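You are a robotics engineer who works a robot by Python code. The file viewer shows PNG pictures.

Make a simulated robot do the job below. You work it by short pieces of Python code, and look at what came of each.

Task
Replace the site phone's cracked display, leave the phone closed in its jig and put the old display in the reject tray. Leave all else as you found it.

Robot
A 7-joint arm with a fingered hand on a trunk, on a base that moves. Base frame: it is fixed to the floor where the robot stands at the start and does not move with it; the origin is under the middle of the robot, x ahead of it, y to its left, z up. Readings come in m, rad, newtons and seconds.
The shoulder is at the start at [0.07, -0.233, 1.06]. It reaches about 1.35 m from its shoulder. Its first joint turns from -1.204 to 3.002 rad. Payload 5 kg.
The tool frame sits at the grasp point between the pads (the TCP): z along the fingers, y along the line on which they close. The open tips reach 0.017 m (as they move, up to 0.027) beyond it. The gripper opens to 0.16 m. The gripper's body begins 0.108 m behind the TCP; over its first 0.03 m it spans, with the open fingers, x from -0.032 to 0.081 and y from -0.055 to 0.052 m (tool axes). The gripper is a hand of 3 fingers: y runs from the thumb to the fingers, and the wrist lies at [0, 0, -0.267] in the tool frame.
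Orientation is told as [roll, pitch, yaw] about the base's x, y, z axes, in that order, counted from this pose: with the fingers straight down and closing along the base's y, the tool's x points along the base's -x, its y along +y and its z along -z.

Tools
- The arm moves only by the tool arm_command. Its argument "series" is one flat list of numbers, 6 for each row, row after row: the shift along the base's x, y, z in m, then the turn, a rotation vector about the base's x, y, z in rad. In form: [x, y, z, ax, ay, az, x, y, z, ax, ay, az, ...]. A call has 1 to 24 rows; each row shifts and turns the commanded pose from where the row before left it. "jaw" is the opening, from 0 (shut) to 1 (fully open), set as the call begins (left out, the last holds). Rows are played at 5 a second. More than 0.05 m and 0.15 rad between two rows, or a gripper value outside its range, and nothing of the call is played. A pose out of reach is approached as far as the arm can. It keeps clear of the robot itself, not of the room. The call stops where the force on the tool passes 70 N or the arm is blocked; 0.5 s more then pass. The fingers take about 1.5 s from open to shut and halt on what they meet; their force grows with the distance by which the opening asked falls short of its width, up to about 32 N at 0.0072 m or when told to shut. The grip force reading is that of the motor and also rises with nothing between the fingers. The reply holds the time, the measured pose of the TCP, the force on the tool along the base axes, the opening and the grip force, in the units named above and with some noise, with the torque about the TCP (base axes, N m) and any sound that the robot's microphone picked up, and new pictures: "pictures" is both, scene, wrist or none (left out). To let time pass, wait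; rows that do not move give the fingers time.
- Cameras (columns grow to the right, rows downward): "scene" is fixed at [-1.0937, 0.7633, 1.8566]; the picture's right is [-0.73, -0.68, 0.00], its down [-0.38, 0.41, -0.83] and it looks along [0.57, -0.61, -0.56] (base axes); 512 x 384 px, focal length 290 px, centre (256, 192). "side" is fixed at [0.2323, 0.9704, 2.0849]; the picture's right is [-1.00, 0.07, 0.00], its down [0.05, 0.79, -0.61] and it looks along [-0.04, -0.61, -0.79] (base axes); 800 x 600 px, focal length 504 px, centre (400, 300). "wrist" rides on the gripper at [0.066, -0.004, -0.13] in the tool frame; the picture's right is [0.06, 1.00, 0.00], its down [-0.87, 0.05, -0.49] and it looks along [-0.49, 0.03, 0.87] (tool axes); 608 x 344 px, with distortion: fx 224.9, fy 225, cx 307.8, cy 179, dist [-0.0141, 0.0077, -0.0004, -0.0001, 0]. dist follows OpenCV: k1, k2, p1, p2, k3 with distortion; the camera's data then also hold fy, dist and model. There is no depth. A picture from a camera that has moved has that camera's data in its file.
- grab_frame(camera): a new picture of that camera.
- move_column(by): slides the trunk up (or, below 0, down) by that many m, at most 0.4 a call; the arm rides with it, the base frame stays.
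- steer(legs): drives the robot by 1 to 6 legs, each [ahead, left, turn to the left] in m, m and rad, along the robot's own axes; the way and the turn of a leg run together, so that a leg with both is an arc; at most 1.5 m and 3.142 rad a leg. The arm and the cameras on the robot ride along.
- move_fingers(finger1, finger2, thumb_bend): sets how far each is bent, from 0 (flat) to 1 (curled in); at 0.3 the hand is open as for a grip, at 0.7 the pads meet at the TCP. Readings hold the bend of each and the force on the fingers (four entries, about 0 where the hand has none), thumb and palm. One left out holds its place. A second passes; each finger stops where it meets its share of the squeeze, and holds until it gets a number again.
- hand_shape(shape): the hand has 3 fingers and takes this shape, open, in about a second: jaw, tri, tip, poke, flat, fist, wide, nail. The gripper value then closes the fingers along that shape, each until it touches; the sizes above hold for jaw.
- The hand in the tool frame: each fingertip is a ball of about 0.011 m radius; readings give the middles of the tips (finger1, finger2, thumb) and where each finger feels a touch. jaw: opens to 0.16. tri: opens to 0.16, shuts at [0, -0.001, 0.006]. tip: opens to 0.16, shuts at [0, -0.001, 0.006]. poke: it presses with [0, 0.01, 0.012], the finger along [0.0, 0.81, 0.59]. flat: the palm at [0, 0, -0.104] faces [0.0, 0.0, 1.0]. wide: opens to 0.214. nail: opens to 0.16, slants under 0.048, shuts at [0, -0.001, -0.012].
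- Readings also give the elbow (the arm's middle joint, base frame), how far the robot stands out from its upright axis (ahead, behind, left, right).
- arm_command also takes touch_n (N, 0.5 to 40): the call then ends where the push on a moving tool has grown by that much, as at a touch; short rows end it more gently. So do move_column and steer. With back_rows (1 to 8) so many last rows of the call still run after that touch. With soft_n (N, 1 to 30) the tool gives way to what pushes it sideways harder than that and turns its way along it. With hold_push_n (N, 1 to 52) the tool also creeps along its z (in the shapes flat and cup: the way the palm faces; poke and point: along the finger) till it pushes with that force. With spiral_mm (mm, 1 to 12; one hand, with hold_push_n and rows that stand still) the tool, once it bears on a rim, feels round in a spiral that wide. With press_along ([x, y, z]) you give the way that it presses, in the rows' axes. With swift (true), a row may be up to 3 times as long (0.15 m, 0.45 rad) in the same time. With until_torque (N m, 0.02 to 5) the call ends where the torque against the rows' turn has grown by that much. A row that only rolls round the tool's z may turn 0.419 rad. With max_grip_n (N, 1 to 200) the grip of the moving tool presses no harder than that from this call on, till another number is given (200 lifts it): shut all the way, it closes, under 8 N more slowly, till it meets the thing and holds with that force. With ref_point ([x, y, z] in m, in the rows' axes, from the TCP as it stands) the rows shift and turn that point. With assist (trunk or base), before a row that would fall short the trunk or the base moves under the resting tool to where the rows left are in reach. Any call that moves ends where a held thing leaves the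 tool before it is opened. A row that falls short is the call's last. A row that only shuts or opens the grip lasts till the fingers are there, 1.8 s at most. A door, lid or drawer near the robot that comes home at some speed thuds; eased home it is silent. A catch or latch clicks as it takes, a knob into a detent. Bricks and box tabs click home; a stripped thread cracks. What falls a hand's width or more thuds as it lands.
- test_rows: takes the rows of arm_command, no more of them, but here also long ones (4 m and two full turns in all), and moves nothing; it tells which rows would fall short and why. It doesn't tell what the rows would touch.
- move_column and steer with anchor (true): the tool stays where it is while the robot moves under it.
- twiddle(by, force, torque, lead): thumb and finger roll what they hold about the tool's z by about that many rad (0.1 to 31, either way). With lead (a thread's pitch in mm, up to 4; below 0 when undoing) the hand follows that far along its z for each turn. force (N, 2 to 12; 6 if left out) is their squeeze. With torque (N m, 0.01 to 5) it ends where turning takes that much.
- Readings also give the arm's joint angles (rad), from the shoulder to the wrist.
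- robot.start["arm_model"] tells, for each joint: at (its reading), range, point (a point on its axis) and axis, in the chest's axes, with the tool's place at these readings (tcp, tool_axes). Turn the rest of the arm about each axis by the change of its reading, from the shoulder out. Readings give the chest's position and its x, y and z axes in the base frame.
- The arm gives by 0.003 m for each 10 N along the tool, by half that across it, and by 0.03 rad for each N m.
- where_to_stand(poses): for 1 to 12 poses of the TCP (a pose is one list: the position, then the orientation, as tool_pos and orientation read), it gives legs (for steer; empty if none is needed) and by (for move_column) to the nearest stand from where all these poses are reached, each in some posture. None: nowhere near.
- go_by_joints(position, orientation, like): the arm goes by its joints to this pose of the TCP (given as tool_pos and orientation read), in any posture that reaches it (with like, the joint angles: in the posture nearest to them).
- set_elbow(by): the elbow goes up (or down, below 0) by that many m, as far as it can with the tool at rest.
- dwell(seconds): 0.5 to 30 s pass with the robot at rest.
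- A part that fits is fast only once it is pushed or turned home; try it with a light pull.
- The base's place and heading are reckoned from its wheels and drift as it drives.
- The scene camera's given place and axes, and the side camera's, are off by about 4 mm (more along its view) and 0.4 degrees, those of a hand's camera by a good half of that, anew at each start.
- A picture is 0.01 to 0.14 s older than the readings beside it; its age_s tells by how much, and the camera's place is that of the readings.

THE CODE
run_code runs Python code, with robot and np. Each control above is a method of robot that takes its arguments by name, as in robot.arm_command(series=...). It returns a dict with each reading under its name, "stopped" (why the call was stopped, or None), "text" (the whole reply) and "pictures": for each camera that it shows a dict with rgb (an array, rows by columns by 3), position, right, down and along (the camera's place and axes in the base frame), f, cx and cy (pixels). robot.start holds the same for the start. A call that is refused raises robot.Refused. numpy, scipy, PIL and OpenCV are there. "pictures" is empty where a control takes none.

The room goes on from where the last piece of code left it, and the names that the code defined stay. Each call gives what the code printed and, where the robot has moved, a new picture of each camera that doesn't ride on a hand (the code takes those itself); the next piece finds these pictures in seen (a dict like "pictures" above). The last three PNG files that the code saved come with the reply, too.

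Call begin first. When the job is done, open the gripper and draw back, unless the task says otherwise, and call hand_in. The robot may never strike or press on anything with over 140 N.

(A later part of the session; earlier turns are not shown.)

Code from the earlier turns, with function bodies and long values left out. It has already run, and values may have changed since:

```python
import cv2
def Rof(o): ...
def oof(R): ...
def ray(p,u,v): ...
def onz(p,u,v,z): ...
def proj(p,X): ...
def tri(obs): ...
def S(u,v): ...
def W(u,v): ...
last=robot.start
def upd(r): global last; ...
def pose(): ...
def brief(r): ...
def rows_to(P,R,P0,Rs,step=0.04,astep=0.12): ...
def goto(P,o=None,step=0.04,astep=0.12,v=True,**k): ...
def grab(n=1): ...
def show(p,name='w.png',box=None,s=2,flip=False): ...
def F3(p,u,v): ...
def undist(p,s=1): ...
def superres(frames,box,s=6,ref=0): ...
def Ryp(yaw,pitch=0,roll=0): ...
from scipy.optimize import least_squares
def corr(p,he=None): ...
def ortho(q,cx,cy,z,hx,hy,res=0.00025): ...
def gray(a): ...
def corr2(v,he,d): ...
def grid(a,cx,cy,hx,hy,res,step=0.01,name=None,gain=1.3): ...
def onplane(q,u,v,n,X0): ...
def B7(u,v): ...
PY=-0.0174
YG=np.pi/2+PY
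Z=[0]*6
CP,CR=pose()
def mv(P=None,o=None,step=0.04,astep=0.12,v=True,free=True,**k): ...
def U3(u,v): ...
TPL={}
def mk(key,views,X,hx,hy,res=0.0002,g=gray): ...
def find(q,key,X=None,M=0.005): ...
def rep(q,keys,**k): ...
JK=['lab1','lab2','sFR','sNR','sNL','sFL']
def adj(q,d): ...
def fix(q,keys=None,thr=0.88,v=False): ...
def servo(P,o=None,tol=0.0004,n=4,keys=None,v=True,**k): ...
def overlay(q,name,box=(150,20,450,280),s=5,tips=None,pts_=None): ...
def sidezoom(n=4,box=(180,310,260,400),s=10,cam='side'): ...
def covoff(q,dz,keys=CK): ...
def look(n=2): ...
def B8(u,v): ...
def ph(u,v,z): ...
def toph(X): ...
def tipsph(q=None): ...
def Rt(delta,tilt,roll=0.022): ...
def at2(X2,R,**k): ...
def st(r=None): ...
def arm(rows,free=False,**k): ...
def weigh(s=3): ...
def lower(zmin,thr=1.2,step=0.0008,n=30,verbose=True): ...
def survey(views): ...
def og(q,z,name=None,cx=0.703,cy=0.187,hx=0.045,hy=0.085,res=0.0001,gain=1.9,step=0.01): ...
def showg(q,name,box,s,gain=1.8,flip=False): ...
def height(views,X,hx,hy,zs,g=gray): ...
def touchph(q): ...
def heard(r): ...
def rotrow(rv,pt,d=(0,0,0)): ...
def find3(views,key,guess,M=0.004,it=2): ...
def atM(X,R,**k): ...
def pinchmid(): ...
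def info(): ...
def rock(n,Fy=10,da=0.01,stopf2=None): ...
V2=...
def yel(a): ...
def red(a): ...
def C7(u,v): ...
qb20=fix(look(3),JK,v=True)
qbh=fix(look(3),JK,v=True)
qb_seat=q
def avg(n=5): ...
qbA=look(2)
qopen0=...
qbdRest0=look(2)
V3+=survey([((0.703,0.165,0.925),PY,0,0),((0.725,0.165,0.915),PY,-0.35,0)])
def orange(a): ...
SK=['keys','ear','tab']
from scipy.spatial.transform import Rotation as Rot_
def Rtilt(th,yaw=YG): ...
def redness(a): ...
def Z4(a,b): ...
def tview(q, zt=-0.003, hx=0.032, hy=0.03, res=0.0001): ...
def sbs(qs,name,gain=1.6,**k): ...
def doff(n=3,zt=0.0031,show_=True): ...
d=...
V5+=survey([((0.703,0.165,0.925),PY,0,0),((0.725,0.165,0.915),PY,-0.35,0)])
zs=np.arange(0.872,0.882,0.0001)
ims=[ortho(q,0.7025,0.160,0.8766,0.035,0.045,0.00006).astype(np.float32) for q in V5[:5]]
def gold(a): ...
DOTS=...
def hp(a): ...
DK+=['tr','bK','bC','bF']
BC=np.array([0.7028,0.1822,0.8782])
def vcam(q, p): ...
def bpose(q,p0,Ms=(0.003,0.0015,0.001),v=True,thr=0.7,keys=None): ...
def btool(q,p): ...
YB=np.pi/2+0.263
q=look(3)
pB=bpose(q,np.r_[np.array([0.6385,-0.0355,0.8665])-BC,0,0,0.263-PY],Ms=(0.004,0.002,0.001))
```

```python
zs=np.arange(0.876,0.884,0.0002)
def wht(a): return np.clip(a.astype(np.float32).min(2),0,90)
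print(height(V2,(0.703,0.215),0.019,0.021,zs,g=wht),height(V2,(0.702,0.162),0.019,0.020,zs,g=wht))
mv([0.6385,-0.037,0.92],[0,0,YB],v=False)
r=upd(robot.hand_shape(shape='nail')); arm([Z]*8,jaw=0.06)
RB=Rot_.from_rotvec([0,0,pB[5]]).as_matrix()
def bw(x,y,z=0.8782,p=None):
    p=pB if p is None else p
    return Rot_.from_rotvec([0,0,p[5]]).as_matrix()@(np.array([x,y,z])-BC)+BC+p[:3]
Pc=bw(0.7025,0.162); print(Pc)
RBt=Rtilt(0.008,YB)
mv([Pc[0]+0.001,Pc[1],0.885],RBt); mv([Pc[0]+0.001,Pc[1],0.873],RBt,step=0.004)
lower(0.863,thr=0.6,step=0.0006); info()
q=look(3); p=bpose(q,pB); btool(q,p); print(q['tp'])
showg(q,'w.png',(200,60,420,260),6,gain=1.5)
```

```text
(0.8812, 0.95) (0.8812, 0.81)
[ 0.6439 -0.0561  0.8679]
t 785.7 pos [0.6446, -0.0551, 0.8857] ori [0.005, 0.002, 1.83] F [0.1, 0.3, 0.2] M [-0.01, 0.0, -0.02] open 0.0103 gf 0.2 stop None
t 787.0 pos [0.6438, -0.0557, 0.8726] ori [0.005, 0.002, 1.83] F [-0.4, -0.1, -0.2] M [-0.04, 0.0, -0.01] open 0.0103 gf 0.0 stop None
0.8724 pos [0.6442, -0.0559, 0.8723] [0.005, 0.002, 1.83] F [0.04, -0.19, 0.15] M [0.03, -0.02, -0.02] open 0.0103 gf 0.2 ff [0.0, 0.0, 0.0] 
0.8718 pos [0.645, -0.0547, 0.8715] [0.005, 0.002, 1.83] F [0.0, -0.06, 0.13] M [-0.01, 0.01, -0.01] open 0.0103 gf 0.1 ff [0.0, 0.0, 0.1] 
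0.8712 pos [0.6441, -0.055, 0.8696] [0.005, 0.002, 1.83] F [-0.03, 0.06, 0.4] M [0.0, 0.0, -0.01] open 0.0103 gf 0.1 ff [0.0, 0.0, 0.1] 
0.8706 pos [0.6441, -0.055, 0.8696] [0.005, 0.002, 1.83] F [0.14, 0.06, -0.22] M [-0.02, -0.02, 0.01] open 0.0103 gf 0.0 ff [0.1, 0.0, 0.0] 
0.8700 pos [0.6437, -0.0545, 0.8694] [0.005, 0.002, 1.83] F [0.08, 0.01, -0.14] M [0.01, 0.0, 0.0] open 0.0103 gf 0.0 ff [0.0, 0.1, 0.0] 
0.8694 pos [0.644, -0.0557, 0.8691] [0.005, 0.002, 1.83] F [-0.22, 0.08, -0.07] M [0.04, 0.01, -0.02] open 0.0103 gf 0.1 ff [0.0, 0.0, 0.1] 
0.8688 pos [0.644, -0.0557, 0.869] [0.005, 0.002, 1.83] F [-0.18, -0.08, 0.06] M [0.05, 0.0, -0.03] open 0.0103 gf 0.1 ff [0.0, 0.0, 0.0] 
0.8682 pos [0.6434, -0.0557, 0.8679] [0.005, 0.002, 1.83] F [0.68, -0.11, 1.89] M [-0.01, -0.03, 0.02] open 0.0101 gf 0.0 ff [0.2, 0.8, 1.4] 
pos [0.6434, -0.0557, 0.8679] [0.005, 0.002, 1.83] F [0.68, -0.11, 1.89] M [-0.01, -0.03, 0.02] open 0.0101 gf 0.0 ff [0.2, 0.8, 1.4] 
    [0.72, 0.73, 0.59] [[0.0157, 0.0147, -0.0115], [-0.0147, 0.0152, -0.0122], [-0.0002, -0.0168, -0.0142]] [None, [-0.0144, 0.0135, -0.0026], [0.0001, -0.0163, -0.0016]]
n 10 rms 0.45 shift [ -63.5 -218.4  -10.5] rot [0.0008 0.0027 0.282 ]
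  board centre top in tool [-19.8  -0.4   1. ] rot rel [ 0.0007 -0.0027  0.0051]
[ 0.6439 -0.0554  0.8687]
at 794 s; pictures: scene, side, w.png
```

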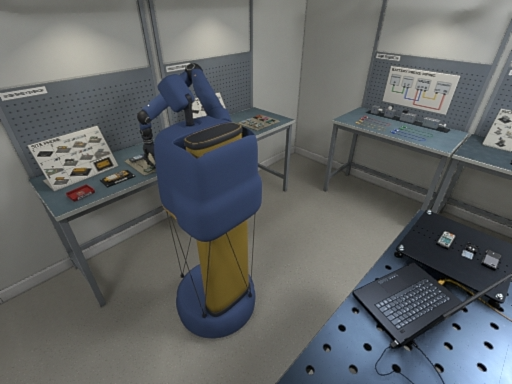

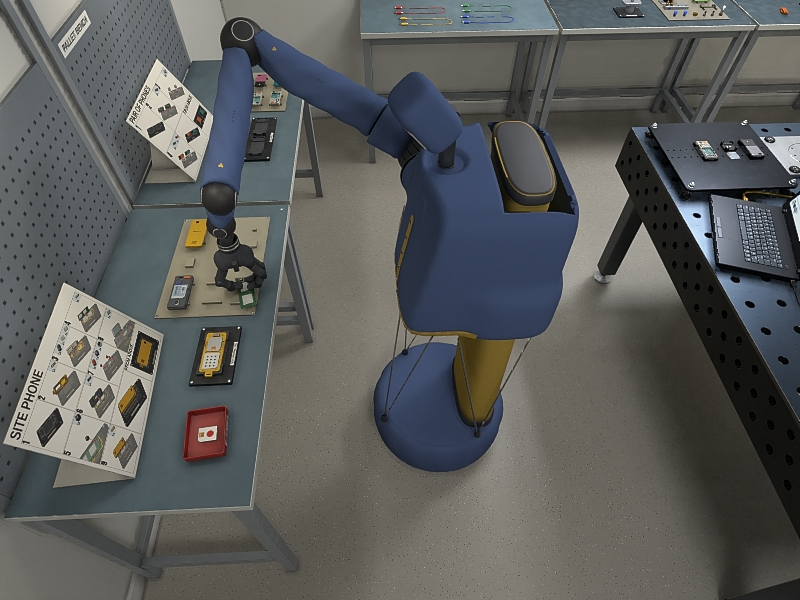

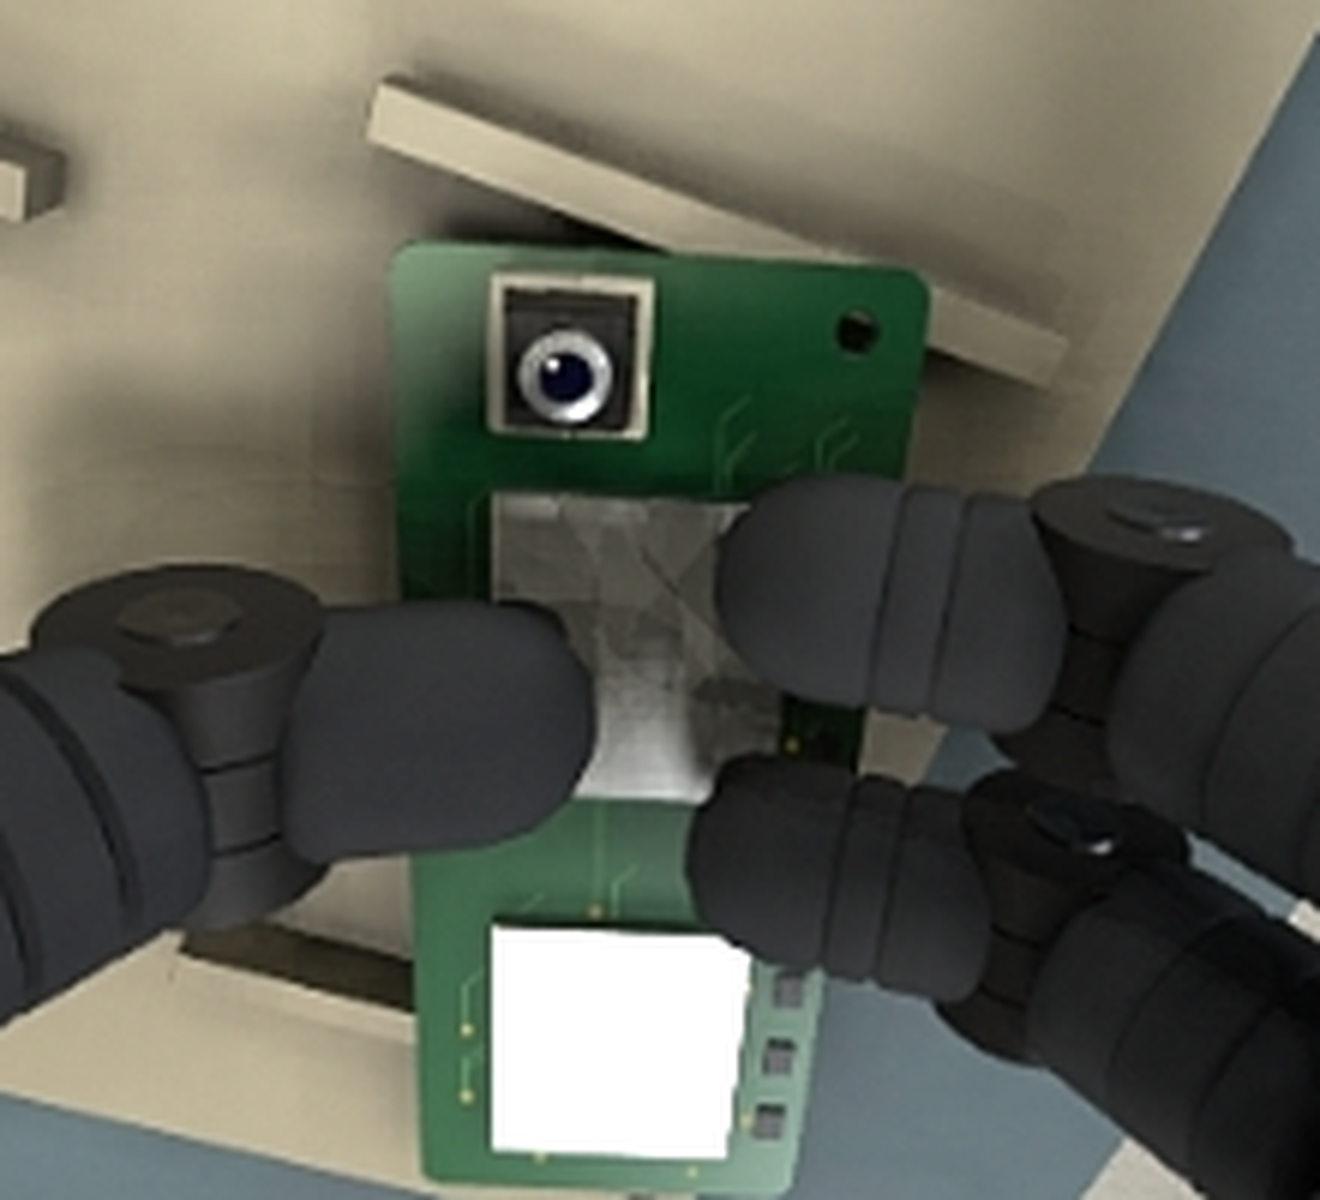

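```python
mv(CP+[0,0,0.008],step=0.003,v=False,free=False)
arm([Z]*6,jaw=0.185); info()
ims=[ortho(q,0.7025,0.162,0.8812,0.03,0.035,0.00006).astype(np.float32) for q in V2[:4]+[qbh]]
grid(np.median(ims,0).astype(np.uint8),0.7025,0.162,0.03,0.035,0.00006,gain=1.0,name='a.png',step=0.005)
q=look(3); p=bpose(q,pB); btool(q,p); print(q['tp'])
```

```text
pos [0.6445, -0.056, 0.8765] [0.005, 0.002, 1.83] F [-0.1, -0.01, -0.1] M [0.0, 0.0, 0.02] open 0.0259 gf 0.1 ff [0.1, 0.0, 0.0] 
    [0.68, 0.68, 0.53] [[0.0144, 0.0244, -0.0109], [-0.0154, 0.0253, -0.0109], [0.0001, -0.0272, -0.0125]] None
n 14 rms 0.52 shift [ -63.7 -218.4  -10.3] rot [-0.0005 -0.0006  0.2818]
  board centre top in tool [-19.9  -0.5   8.5] rot rel [ 0.0004 -0.0052  0.0049]
[ 0.6438 -0.0556  0.8764]
at 797 s; pictures: scene, side, a.png
```

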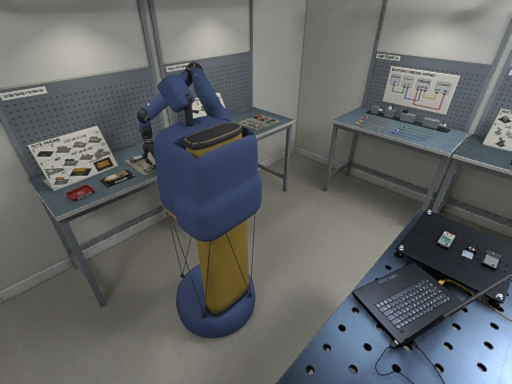

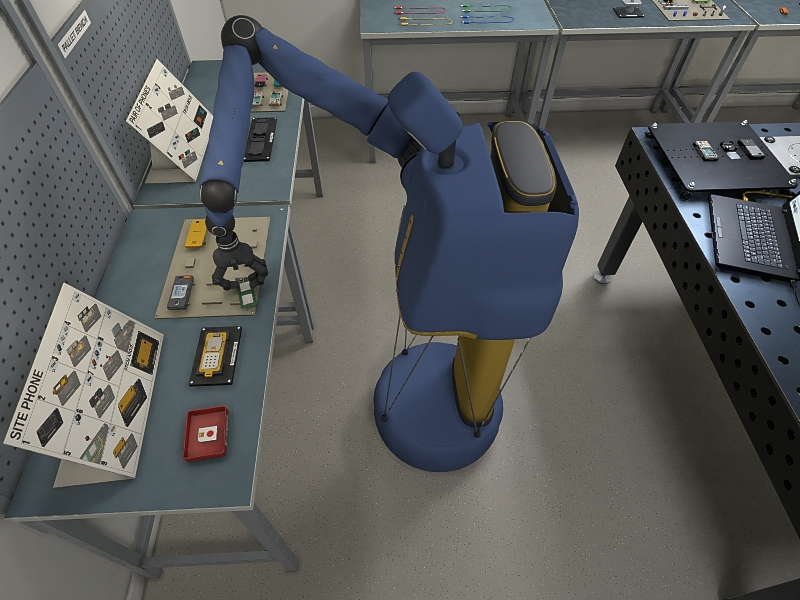

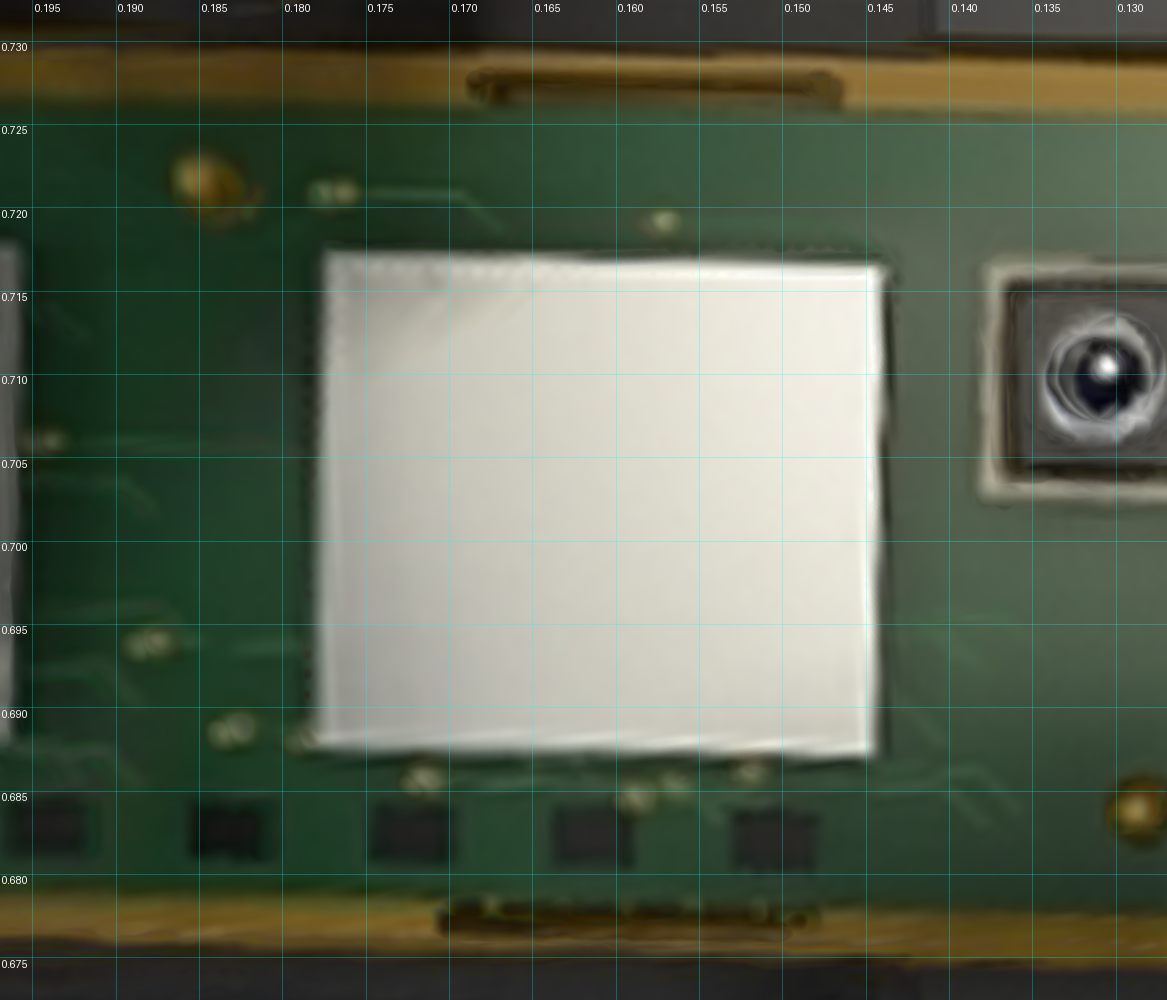

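```python
vdir=np.array([-np.sin(0.263),np.cos(0.263),0])
mv(CP-0.0013*vdir+[0,0,-0.005],step=0.003)
lower(0.8674,thr=0.6,step=0.0006); info()
q=look(2); p=bpose(q,pB); c,_=btool(q,p); print(q['tp'])
if c[2]>0.0005:
    arm([[0,0,-float(c[2]),0,0,0],Z,Z,Z]); st(); q=look(2); p=bpose(q,pB); c,_=btool(q,p)
r=arm([Z]*10,jaw=0.06,max_grip_n=6); info(); avg(3)
q=look(2); p=bpose(q,pB); c,_=btool(q,p)
ok=min(r['finger forces'][k] for k in (0,1,4))>0.8 and r['opening']>0.018
if ok:
    for i in range(4):
        r=arm([[0,0,0.001,0,0,0],Z,Z,Z]); st()
        if r['stopped']: break
    avg(4)
    q=look(2); p=bpose(q,p+[0,0,0.003,0,0,0]); c,_=btool(q,p)
showg(q,'w.png',(200,60,420,260),6,gain=1.5)
```

```text
t 798.1 pos [0.6445, -0.0569, 0.8709] ori [0.005, 0.002, 1.83] F [-0.5, -0.4, 0.2] M [-0.01, 0.0, -0.01] open 0.0259 gf 0.1 stop None
0.8706 pos [0.6449, -0.0571, 0.8707] [0.005, 0.002, 1.83] F [-0.24, -0.08, -0.1] M [0.05, 0.0, -0.01] open 0.0259 gf 0.1 ff [0.0, 0.0, 0.1] 
0.8700 pos [0.6438, -0.0574, 0.8699] [0.005, 0.002, 1.83] F [0.4, -0.17, -0.03] M [0.01, -0.02, 0.02] open 0.0259 gf 0.0 ff [0.2, 0.0, 0.0] 
0.8694 pos [0.6439, -0.0574, 0.8699] [0.005, 0.002, 1.83] F [-0.09, 0.06, 0.29] M [-0.01, 0.0, 0.02] open 0.0259 gf 0.1 ff [0.1, 0.0, 0.1] 
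0.8688 pos [0.6454, -0.0582, 0.8684] [0.005, 0.002, 1.83] F [-0.11, 0.17, -0.06] M [-0.01, -0.01, 0.01] open 0.0259 gf 0.0 ff [0.0, 0.0, 0.0] 
0.8682 pos [0.6435, -0.0573, 0.8689] [0.003, 0.001, 1.831] F [0.19, -0.07, 0.15] M [-0.03, 0.01, 0.03] open 0.0259 gf 0.0 ff [0.1, 0.1, 0.0] 
0.8676 pos [0.6436, -0.0584, 0.8678] [0.006, 0.0, 1.83] F [0.28, -0.17, -0.28] M [0.01, 0.01, -0.02] open 0.0259 gf 0.1 ff [0.1, 0.0, 0.1] 
pos [0.6436, -0.0584, 0.8678] [0.006, 0.0, 1.83] F [0.28, -0.17, -0.28] M [0.01, 0.01, -0.02] open 0.0259 gf 0.1 ff [0.1, 0.0, 0.1] 
    [0.68, 0.68, 0.53] [[0.0144, 0.0244, -0.0109], [-0.0154, 0.0253, -0.0109], [0.0001, -0.0272, -0.0125]] None
n 15 rms 0.56 shift [ -64.4 -218.2  -11.8] rot [-0.0002  0.0017  0.2822]
  board centre top in tool [-22.   -0.8  -0.4] rot rel [ 0.0015 -0.0033  0.0048]
[ 0.6433 -0.0575  0.866 ]
pos [0.6436, -0.0584, 0.8678] [0.006, 0.0, 1.83] F [-0.03, -0.09, 0.49] M [-0.01, 0.03, 0.01] open 0.0213 gf 5.6 ff [2.1, 3.0, 4.8] 
    [0.7, 0.7, 0.55] [[0.0156, 0.0205, -0.011], [-0.0155, 0.0211, -0.0112], [0.0005, -0.023, -0.013]] [[0.0137, 0.015, -0.0012], [-0.0131, 0.0149, -0.0021], [-0.0018, -0.0148, -0.002]]
tips [[15.6, 20.5, -11.0], [-15.5, 21.1, -11.2], [0.5, -23.0, -13.0]] touch [[13.1, 14.9, -2.2], [-12.6, 15.2, -1.7], [-1.8, -15.2, -1.6]] ff [2.2 3.  4.9]
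n 10 rms 0.72 shift [ -65.  -218.8  -10.8] rot [-0.0094 -0.002   0.2726]
  board centre top in tool [-21.7  -0.2  -1.4] rot rel [-0.0076 -0.0085 -0.0047]
pos [0.645, -0.0559, 0.8678] [0.006, 0.0, 1.83] F [0.14, -0.07, -0.45] M [-0.02, -0.01, -0.01] open 0.0213 gf 6.0 ff [2.4, 2.7, 5.0] 
pos [0.6461, -0.0568, 0.8704] [0.006, 0.0, 1.83] F [-0.26, 0.0, 0.04] M [0.02, 0.02, -0.01] open 0.0213 gf 5.9 ff [2.3, 2.7, 5.0] 
pos [0.6448, -0.0573, 0.8693] [0.006, 0.0, 1.83] F [0.61, -0.22, -0.49] M [-0.03, 0.0, -0.01] open 0.0213 gf 5.7 ff [2.3, 2.7, 5.0] 
pos [0.6442, -0.0562, 0.8714] [0.006, 0.0, 1.83] F [0.15, -0.09, -0.52] M [-0.02, 0.0, 0.05] open 0.0208 gf 6.2 ff [1.6, 3.0, 4.5] 
tips [[14.3, 21.5, -11.6], [-15.5, 21.1, -11.2], [0.5, -23.0, -13.0]] touch [[13.0, 14.7, -1.4], [-13.2, 14.9, -1.0], [-2.8, -15.1, -2.0]] ff [1.6 3.1 4.7]
n 2 rms 0.0 shift [ -66.3 -219.9   -9.2] rot [-0.0094 -0.002   0.3065]
  board centre top in tool [-19.8   2.5   2.4] rot rel [-0.0067 -0.0088  0.0287]
at 813 s; pictures: scene, side, w.png
```

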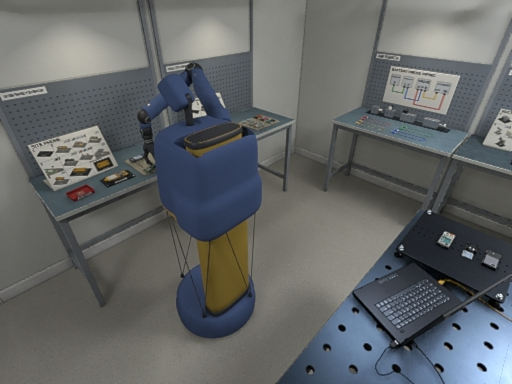

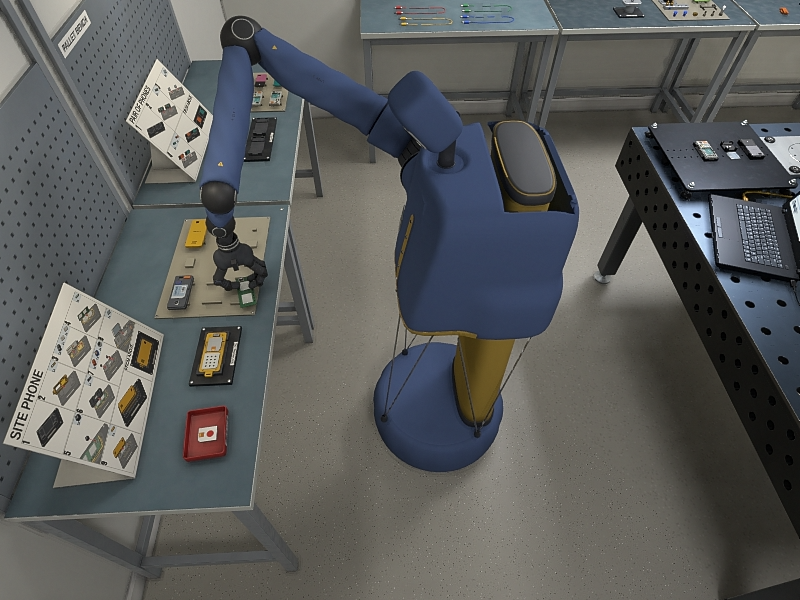

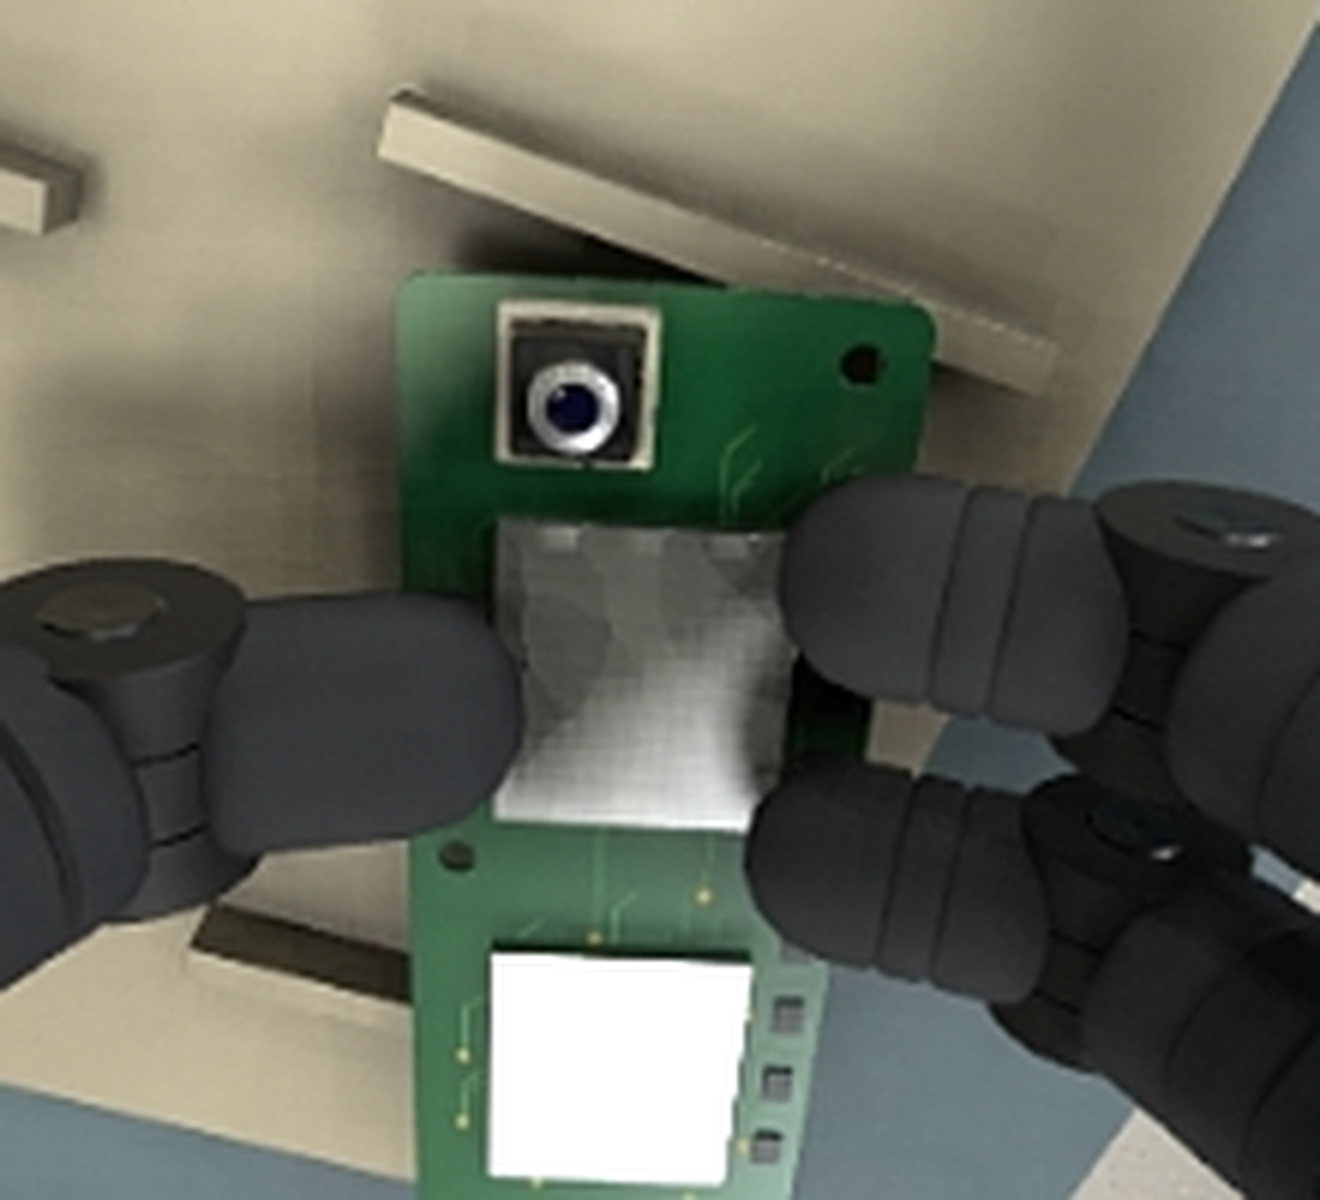

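```python
def pinit(q,c,Rr):
    R=Rot_.from_rotvec(Rr).as_matrix()@q['tR']@Rof([0,0,YG]).T
    return np.r_[q['tp']+q['tR']@c-BC,Rot_.from_matrix(R).as_rotvec()]
cH=np.array([-0.0217,-0.0002,-0.001]); RH=np.array([0.0,-0.008,-0.004])
def bheld(n=2,jig=False,v=True):
    q=look(n)
    if jig: q=fix(q,JK)
    p=bpose(q,pinit(q,cH,RH),Ms=(0.002,0.0012,0.001),v=v,thr=0.65)
    if v: btool(q,p)
    return q,p
q,p=bheld()
mv(CP+[0,0,0.003],step=0.001)
q,p=bheld(); print(weigh(5)); avg(3); q,p=bheld()
og(vcam(q,p),0.8782,'a.png',gain=1.7)
```

```text
n 9 rms 0.47 shift [ -64.3 -217.3   -5.6] rot [ 0.0044 -0.0044  0.272 ]
  board centre top in tool [-21.9  -0.2  -1.1] rot rel [ 0.0071 -0.0093 -0.0059]
t 814.5 pos [0.6443, -0.0585, 0.8746] ori [0.005, 0.0, 1.828] F [-0.1, 0.0, -0.7] M [-0.03, 0.01, -0.04] open 0.0207 gf 6.8 stop None
n 9 rms 0.48 shift [ -65.5 -218.    -2.5] rot [ 0.006  -0.0058  0.2714]
  board centre top in tool [-21.9  -0.2  -1.1] rot rel [ 0.008  -0.0096 -0.0056]
[-0.16  0.05 -0.28]
tips [[14.3, 21.5, -11.6], [-15.5, 21.1, -11.2], [0.5, -23.0, -13.0]] touch [[13.3, 15.2, -0.9], [-12.9, 13.8, -1.0], [-1.6, -15.2, -0.7]] ff [2.3 2.9 5.1]
n 10 rms 0.67 shift [ -65.6 -217.4   -3.3] rot [ 0.0115 -0.0038  0.2726]
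  board centre top in tool [-22.4  -0.3  -0.3] rot rel [ 0.0134 -0.007  -0.0047]
at 821 s; pictures: scene, side, a.png
```

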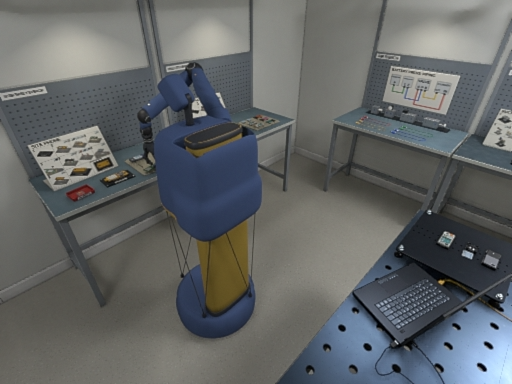

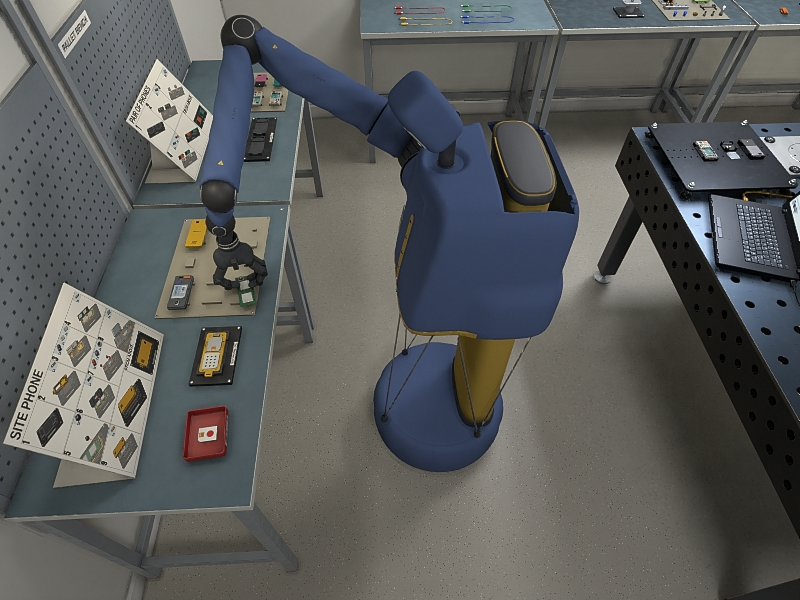

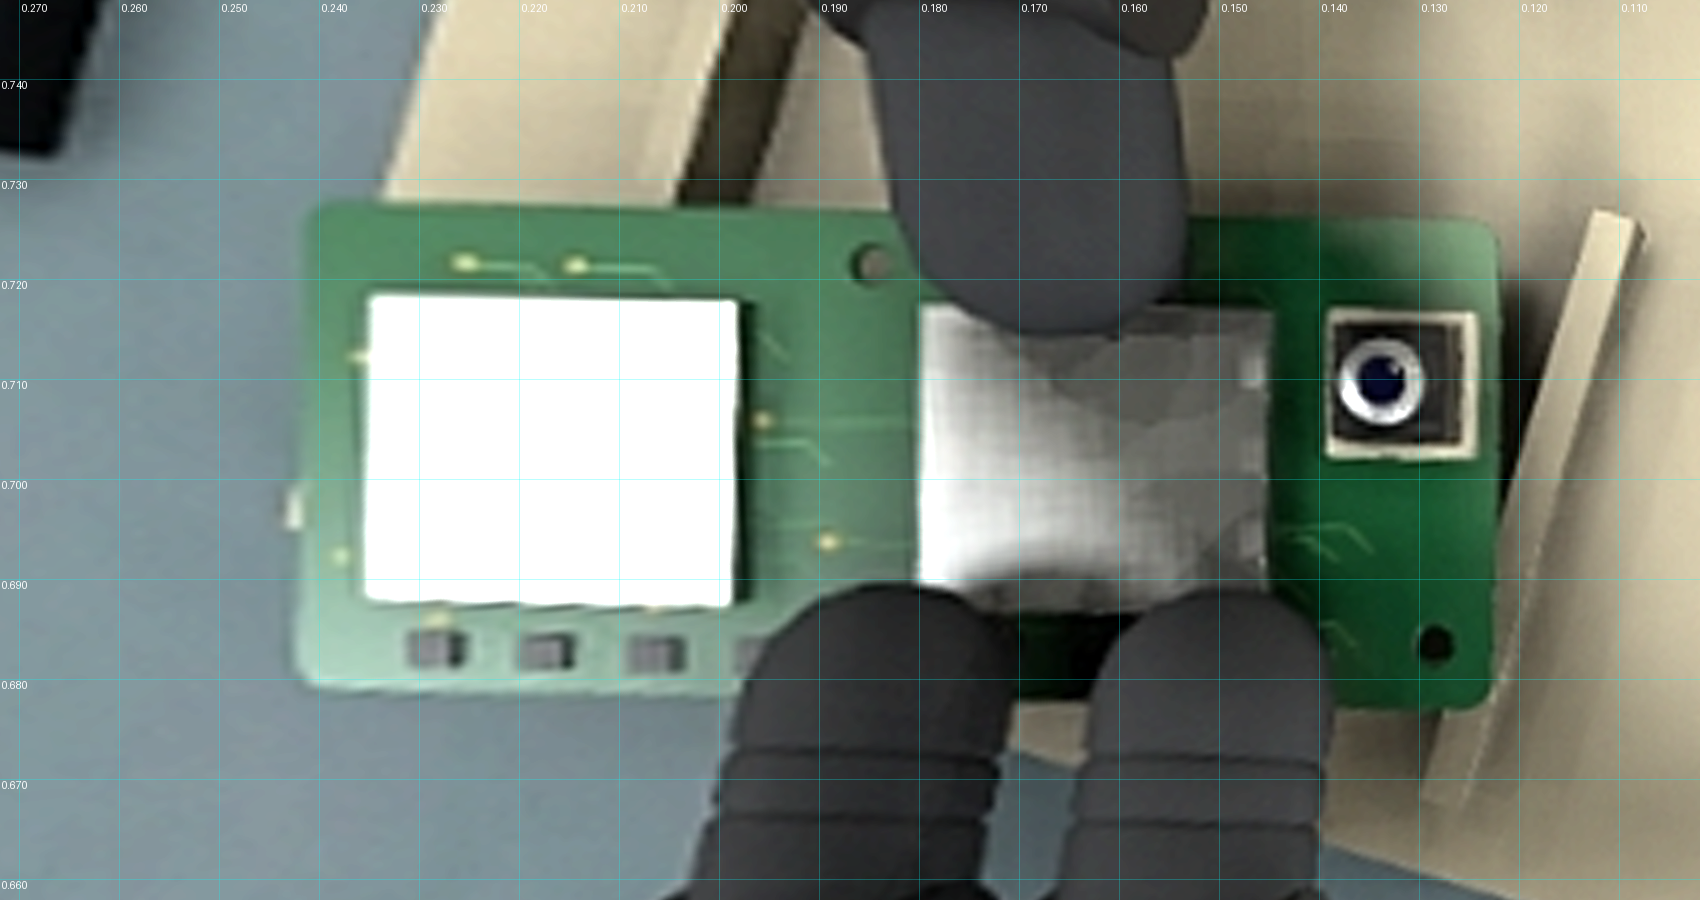

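```python
qbCan=q
r=mv([CP[0],CP[1],0.888],step=0.003)
RBd=Rtilt(0.008,YG+0.002)
r=mv([0.7034,0.1603,0.888],RBd,step=0.006); info()
def shelloff(q):
    d,s=find(q,'tab'); return d,s
q,p=bheld(3,jig=True); print(q['tp'],shelloff(q))
showg(q,'w.png',(180,40,440,300),5,gain=1.7)
```

```text
t 822.4 pos [0.6443, -0.0569, 0.8882] ori [0.006, 0.0, 1.831] F [-1.1, 0.3, -0.2] M [-0.01, 0.0, 0.01] open 0.0206 gf 5.8 stop None
t 830.8 pos [0.7022, 0.1607, 0.8893] ori [0.01, -0.005, 1.56] F [0.3, 1.1, -0.2] M [-0.01, 0.0, -0.02] open 0.0206 gf 5.9 stop None
pos [0.7022, 0.1607, 0.8893] [0.01, -0.005, 1.56] F [0.3, 1.1, -0.2] M [-0.01, 0.0, -0.02] open 0.0206 gf 5.9 ff [3.2, 2.3, 5.2] 
    [0.7, 0.7, 0.55] [[0.0143, 0.0215, -0.0116], [-0.0155, 0.0211, -0.0112], [0.0005, -0.023, -0.013]] [[0.0115, 0.0148, -0.0008], [-0.014, 0.0134, -0.0007], [-0.0011, -0.0167, -0.0007]]
n 12 rms 1.09 shift [-0.6 -0.3 11.4] rot [-0.0031 -0.0043  0.0028]
  board centre top in tool [-21.7  -0.2  -1.1] rot rel [-0.0053 -0.0133 -0.0033]
[0.7018 0.1602 0.8884] (array([0.0008, 0.0018], dtype=float32), 0.46)
at 831 s; pictures: scene, side, w.png
```

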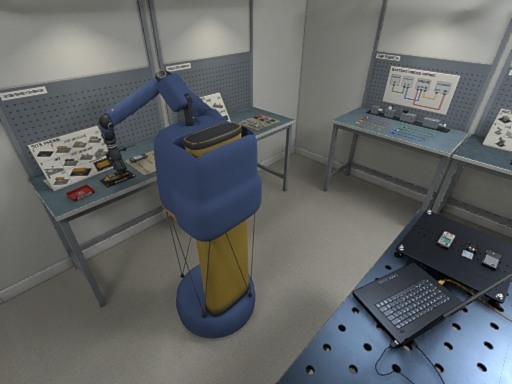

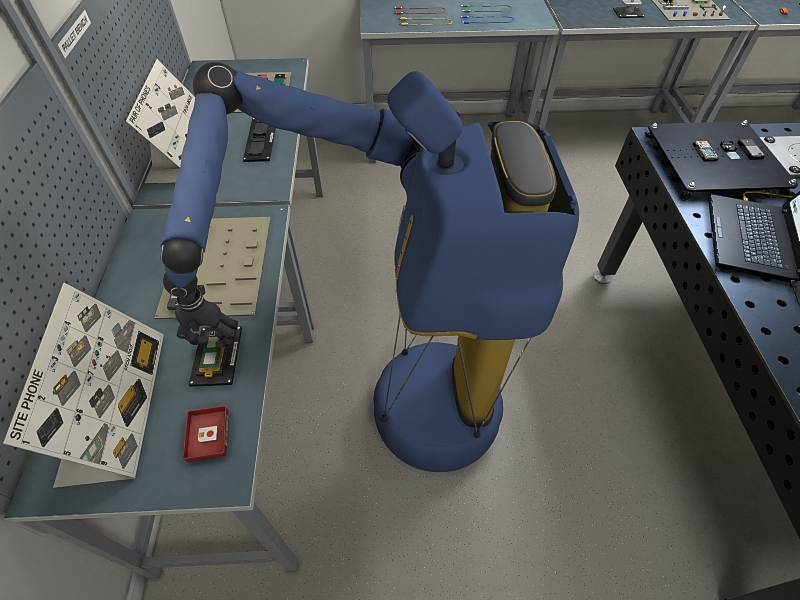

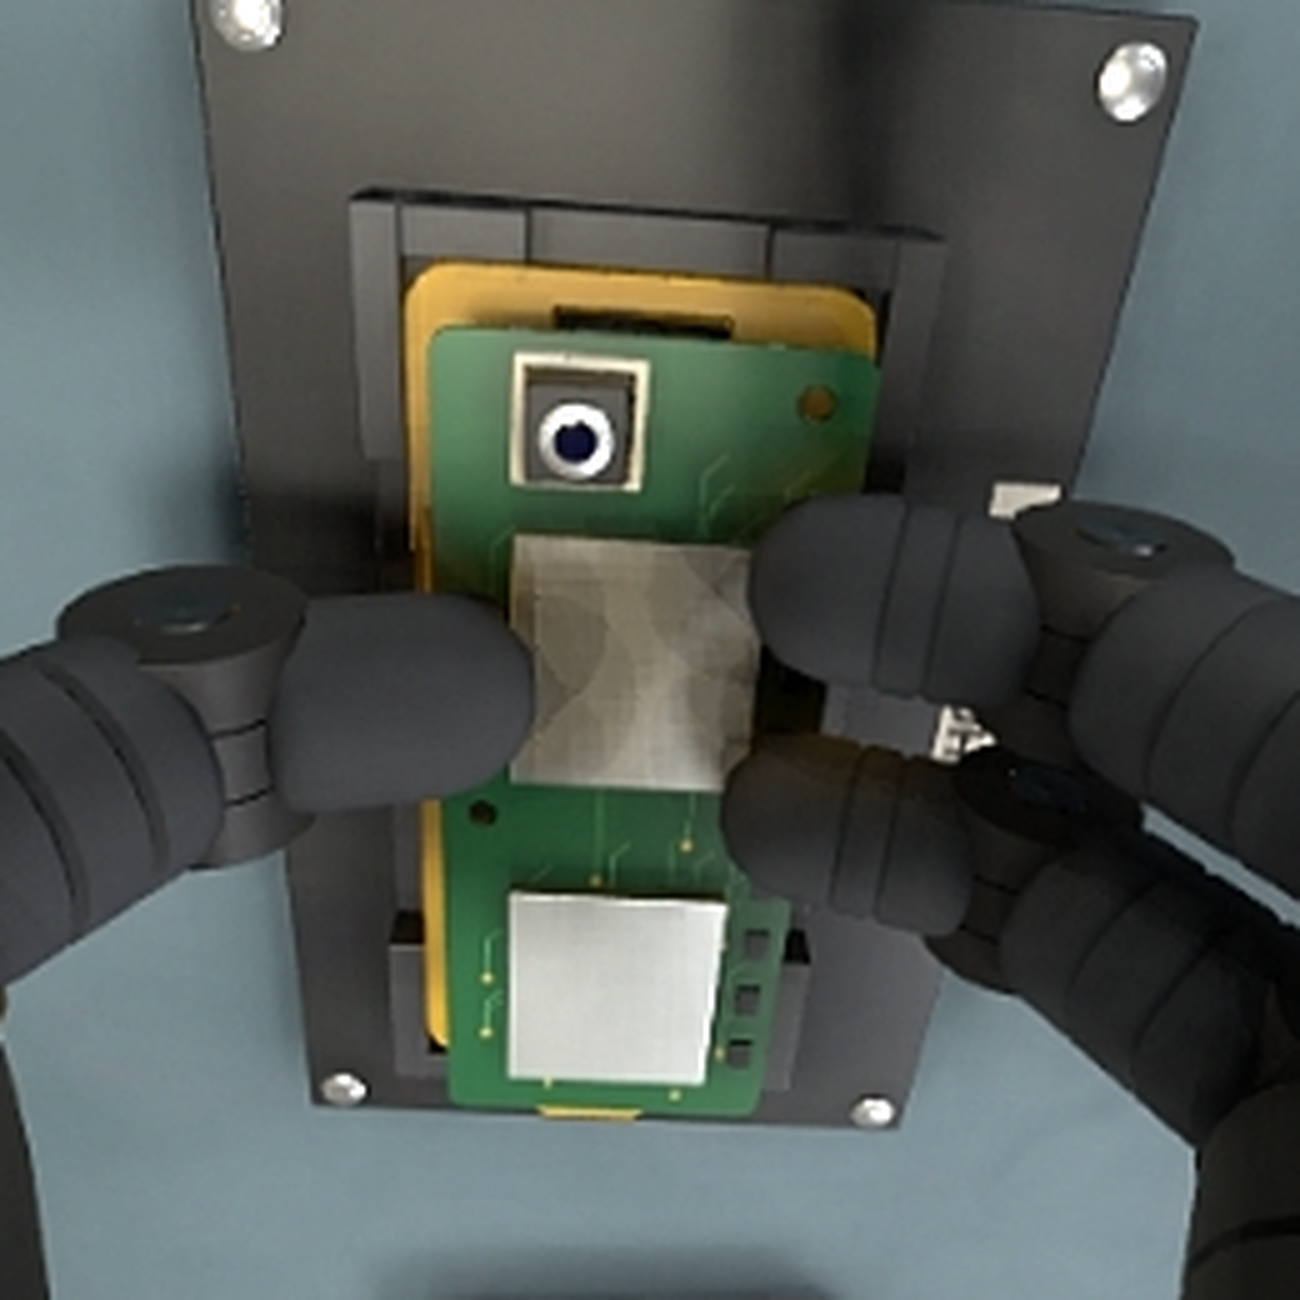

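```python
tgt=np.array([0.0007,-0.0001])
d=p[:2]-tgt
for i in range(16):
    c=np.clip(-0.6*d,-0.0008,0.0008); c[np.abs(d)<0.0003]=0
    F=np.array(last.get('mean force',[0,0,0]))
    if p[2]<0.004:
        c=np.where(np.abs(F[:2])>0.7,0.0003*np.sign(F[:2]),0)
    r=arm([[float(c[0]),float(c[1]),-0.001 if p[2]>0.002 else -0.0006,0,0,0],Z,Z,Z]); print(CP.round(4),end=' '); st()
    q,p=bheld(2,jig=True,v=False); d=p[:2]-tgt; print('    ',(1000*p[:3]).round(1),p[3:].round(3))
    if r['stopped'] or r['mean force'][2]>0.6 or CP[2]<0.8755: break
info(); print(shelloff(q))
showg(q,'w.png',(180,40,440,300),5,gain=1.7)
```

```text
[0.7041 0.1603 0.887 ] pos [0.7006, 0.1598, 0.8868] [0.008, -0.005, 1.56] F [-0.15, 0.22, -0.31] M [0.02, 0.01, -0.02] open 0.0206 gf 6.5 ff [3.2, 2.2, 5.3] 
     [-0.4 -0.3  9.9] [ 0.    -0.005  0.004]
[0.7047 0.1603 0.886 ] pos [0.7027, 0.161, 0.8867] [0.008, -0.005, 1.56] F [-0.07, 0.04, -0.37] M [-0.01, 0.0, -0.02] open 0.0206 gf 5.9 ff [3.1, 2.2, 5.3] 
     [ 0.7 -0.1  9. ] [-0.003 -0.003  0.003]
[0.7047 0.1603 0.885 ] pos [0.7029, 0.1604, 0.8855] [0.01, -0.005, 1.56] F [-0.31, -0.57, -0.15] M [-0.03, -0.01, 0.03] open 0.0206 gf 5.7 ff [3.1, 2.2, 5.2] 
     [ 0.3 -0.8  7.6] [-0.001 -0.004  0.003]
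[0.705  0.1608 0.884 ] pos [0.7026, 0.1602, 0.8843] [0.01, -0.005, 1.56] F [0.05, -0.18, 0.06] M [0.0, -0.02, 0.0] open 0.0206 gf 6.4 ff [3.1, 2.2, 5.3] 
     [ 0.5 -0.1  6.9] [-0.007  0.     0.003]
[0.705  0.1608 0.883 ] pos [0.703, 0.16, 0.8841] [0.008, -0.005, 1.56] F [-0.27, 0.07, 0.01] M [-0.02, 0.01, 0.0] open 0.0206 gf 5.9 ff [3.1, 2.1, 5.2] 
     [ 0.9 -0.2  6.5] [-0.003 -0.002  0.004]
[0.705  0.1608 0.882 ] pos [0.7041, 0.1597, 0.8836] [0.008, -0.005, 1.56] F [-0.23, -0.03, -0.4] M [0.0, 0.02, 0.04] open 0.0206 gf 6.1 ff [2.9, 2.2, 5.3] 
     [ 1.2 -0.3  5.2] [-0.004 -0.004  0.004]
[0.7047 0.1608 0.881 ] pos [0.703, 0.1601, 0.8803] [0.008, -0.005, 1.56] F [-0.1, -0.16, -0.09] M [0.0, -0.04, -0.05] open 0.0206 gf 5.7 ff [3.1, 2.4, 5.2] 
     [ 0.4 -0.5  3.6] [ 0.    -0.005  0.004]
[0.7047 0.1608 0.88  ] pos [0.7037, 0.1598, 0.8796] [0.01, -0.005, 1.56] F [0.37, 0.15, -0.43] M [-0.02, 0.0, -0.02] open 0.0206 gf 6.2 ff [3.3, 2.2, 5.5] 
     [ 0.7 -0.8  3. ] [-0.006 -0.003  0.003]
[0.7047 0.1608 0.879 ] pos [0.7026, 0.1599, 0.8779] [0.01, -0.005, 1.56] F [0.13, 0.04, -0.29] M [0.0, -0.01, 0.01] open 0.0206 gf 5.8 ff [3.2, 2.4, 5.3] 
     [ 0.4 -0.1  1.5] [-0.003 -0.003  0.003]
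[0.7047 0.1608 0.8784] pos [0.7026, 0.16, 0.878] [0.008, -0.005, 1.56] F [-0.43, -0.23, -0.3] M [-0.03, -0.02, 0.03] open 0.0206 gf 6.7 ff [3.2, 2.3, 5.4] 
     [ 0.4 -0.   1.5] [-0.003 -0.003  0.003]
[0.7047 0.1608 0.8778] pos [0.7029, 0.1599, 0.8774] [0.008, -0.005, 1.56] F [-0.33, 0.19, 1.37] M [0.01, -0.01, -0.06] open 0.0206 gf 5.8 ff [3.9, 2.6, 5.9] 
     [ 0.6 -0.4  1.4] [-0.011 -0.002  0.004]
pos [0.7029, 0.1599, 0.8774] [0.008, -0.005, 1.56] F [-0.33, 0.19, 1.37] M [0.01, -0.01, -0.06] open 0.0206 gf 5.8 ff [3.9, 2.6, 5.9] 
    [0.7, 0.7, 0.55] [[0.0143, 0.0215, -0.0116], [-0.0155, 0.0211, -0.0112], [0.0005, -0.023, -0.013]] [[0.0127, 0.0151, -0.0006], [-0.0147, 0.0145, -0.0011], [0.0001, -0.0159, -0.0011]]
(array([ 0.0005, -0.    ], dtype=float32), 0.99)
at 841 s; pictures: scene, side, w.png
```

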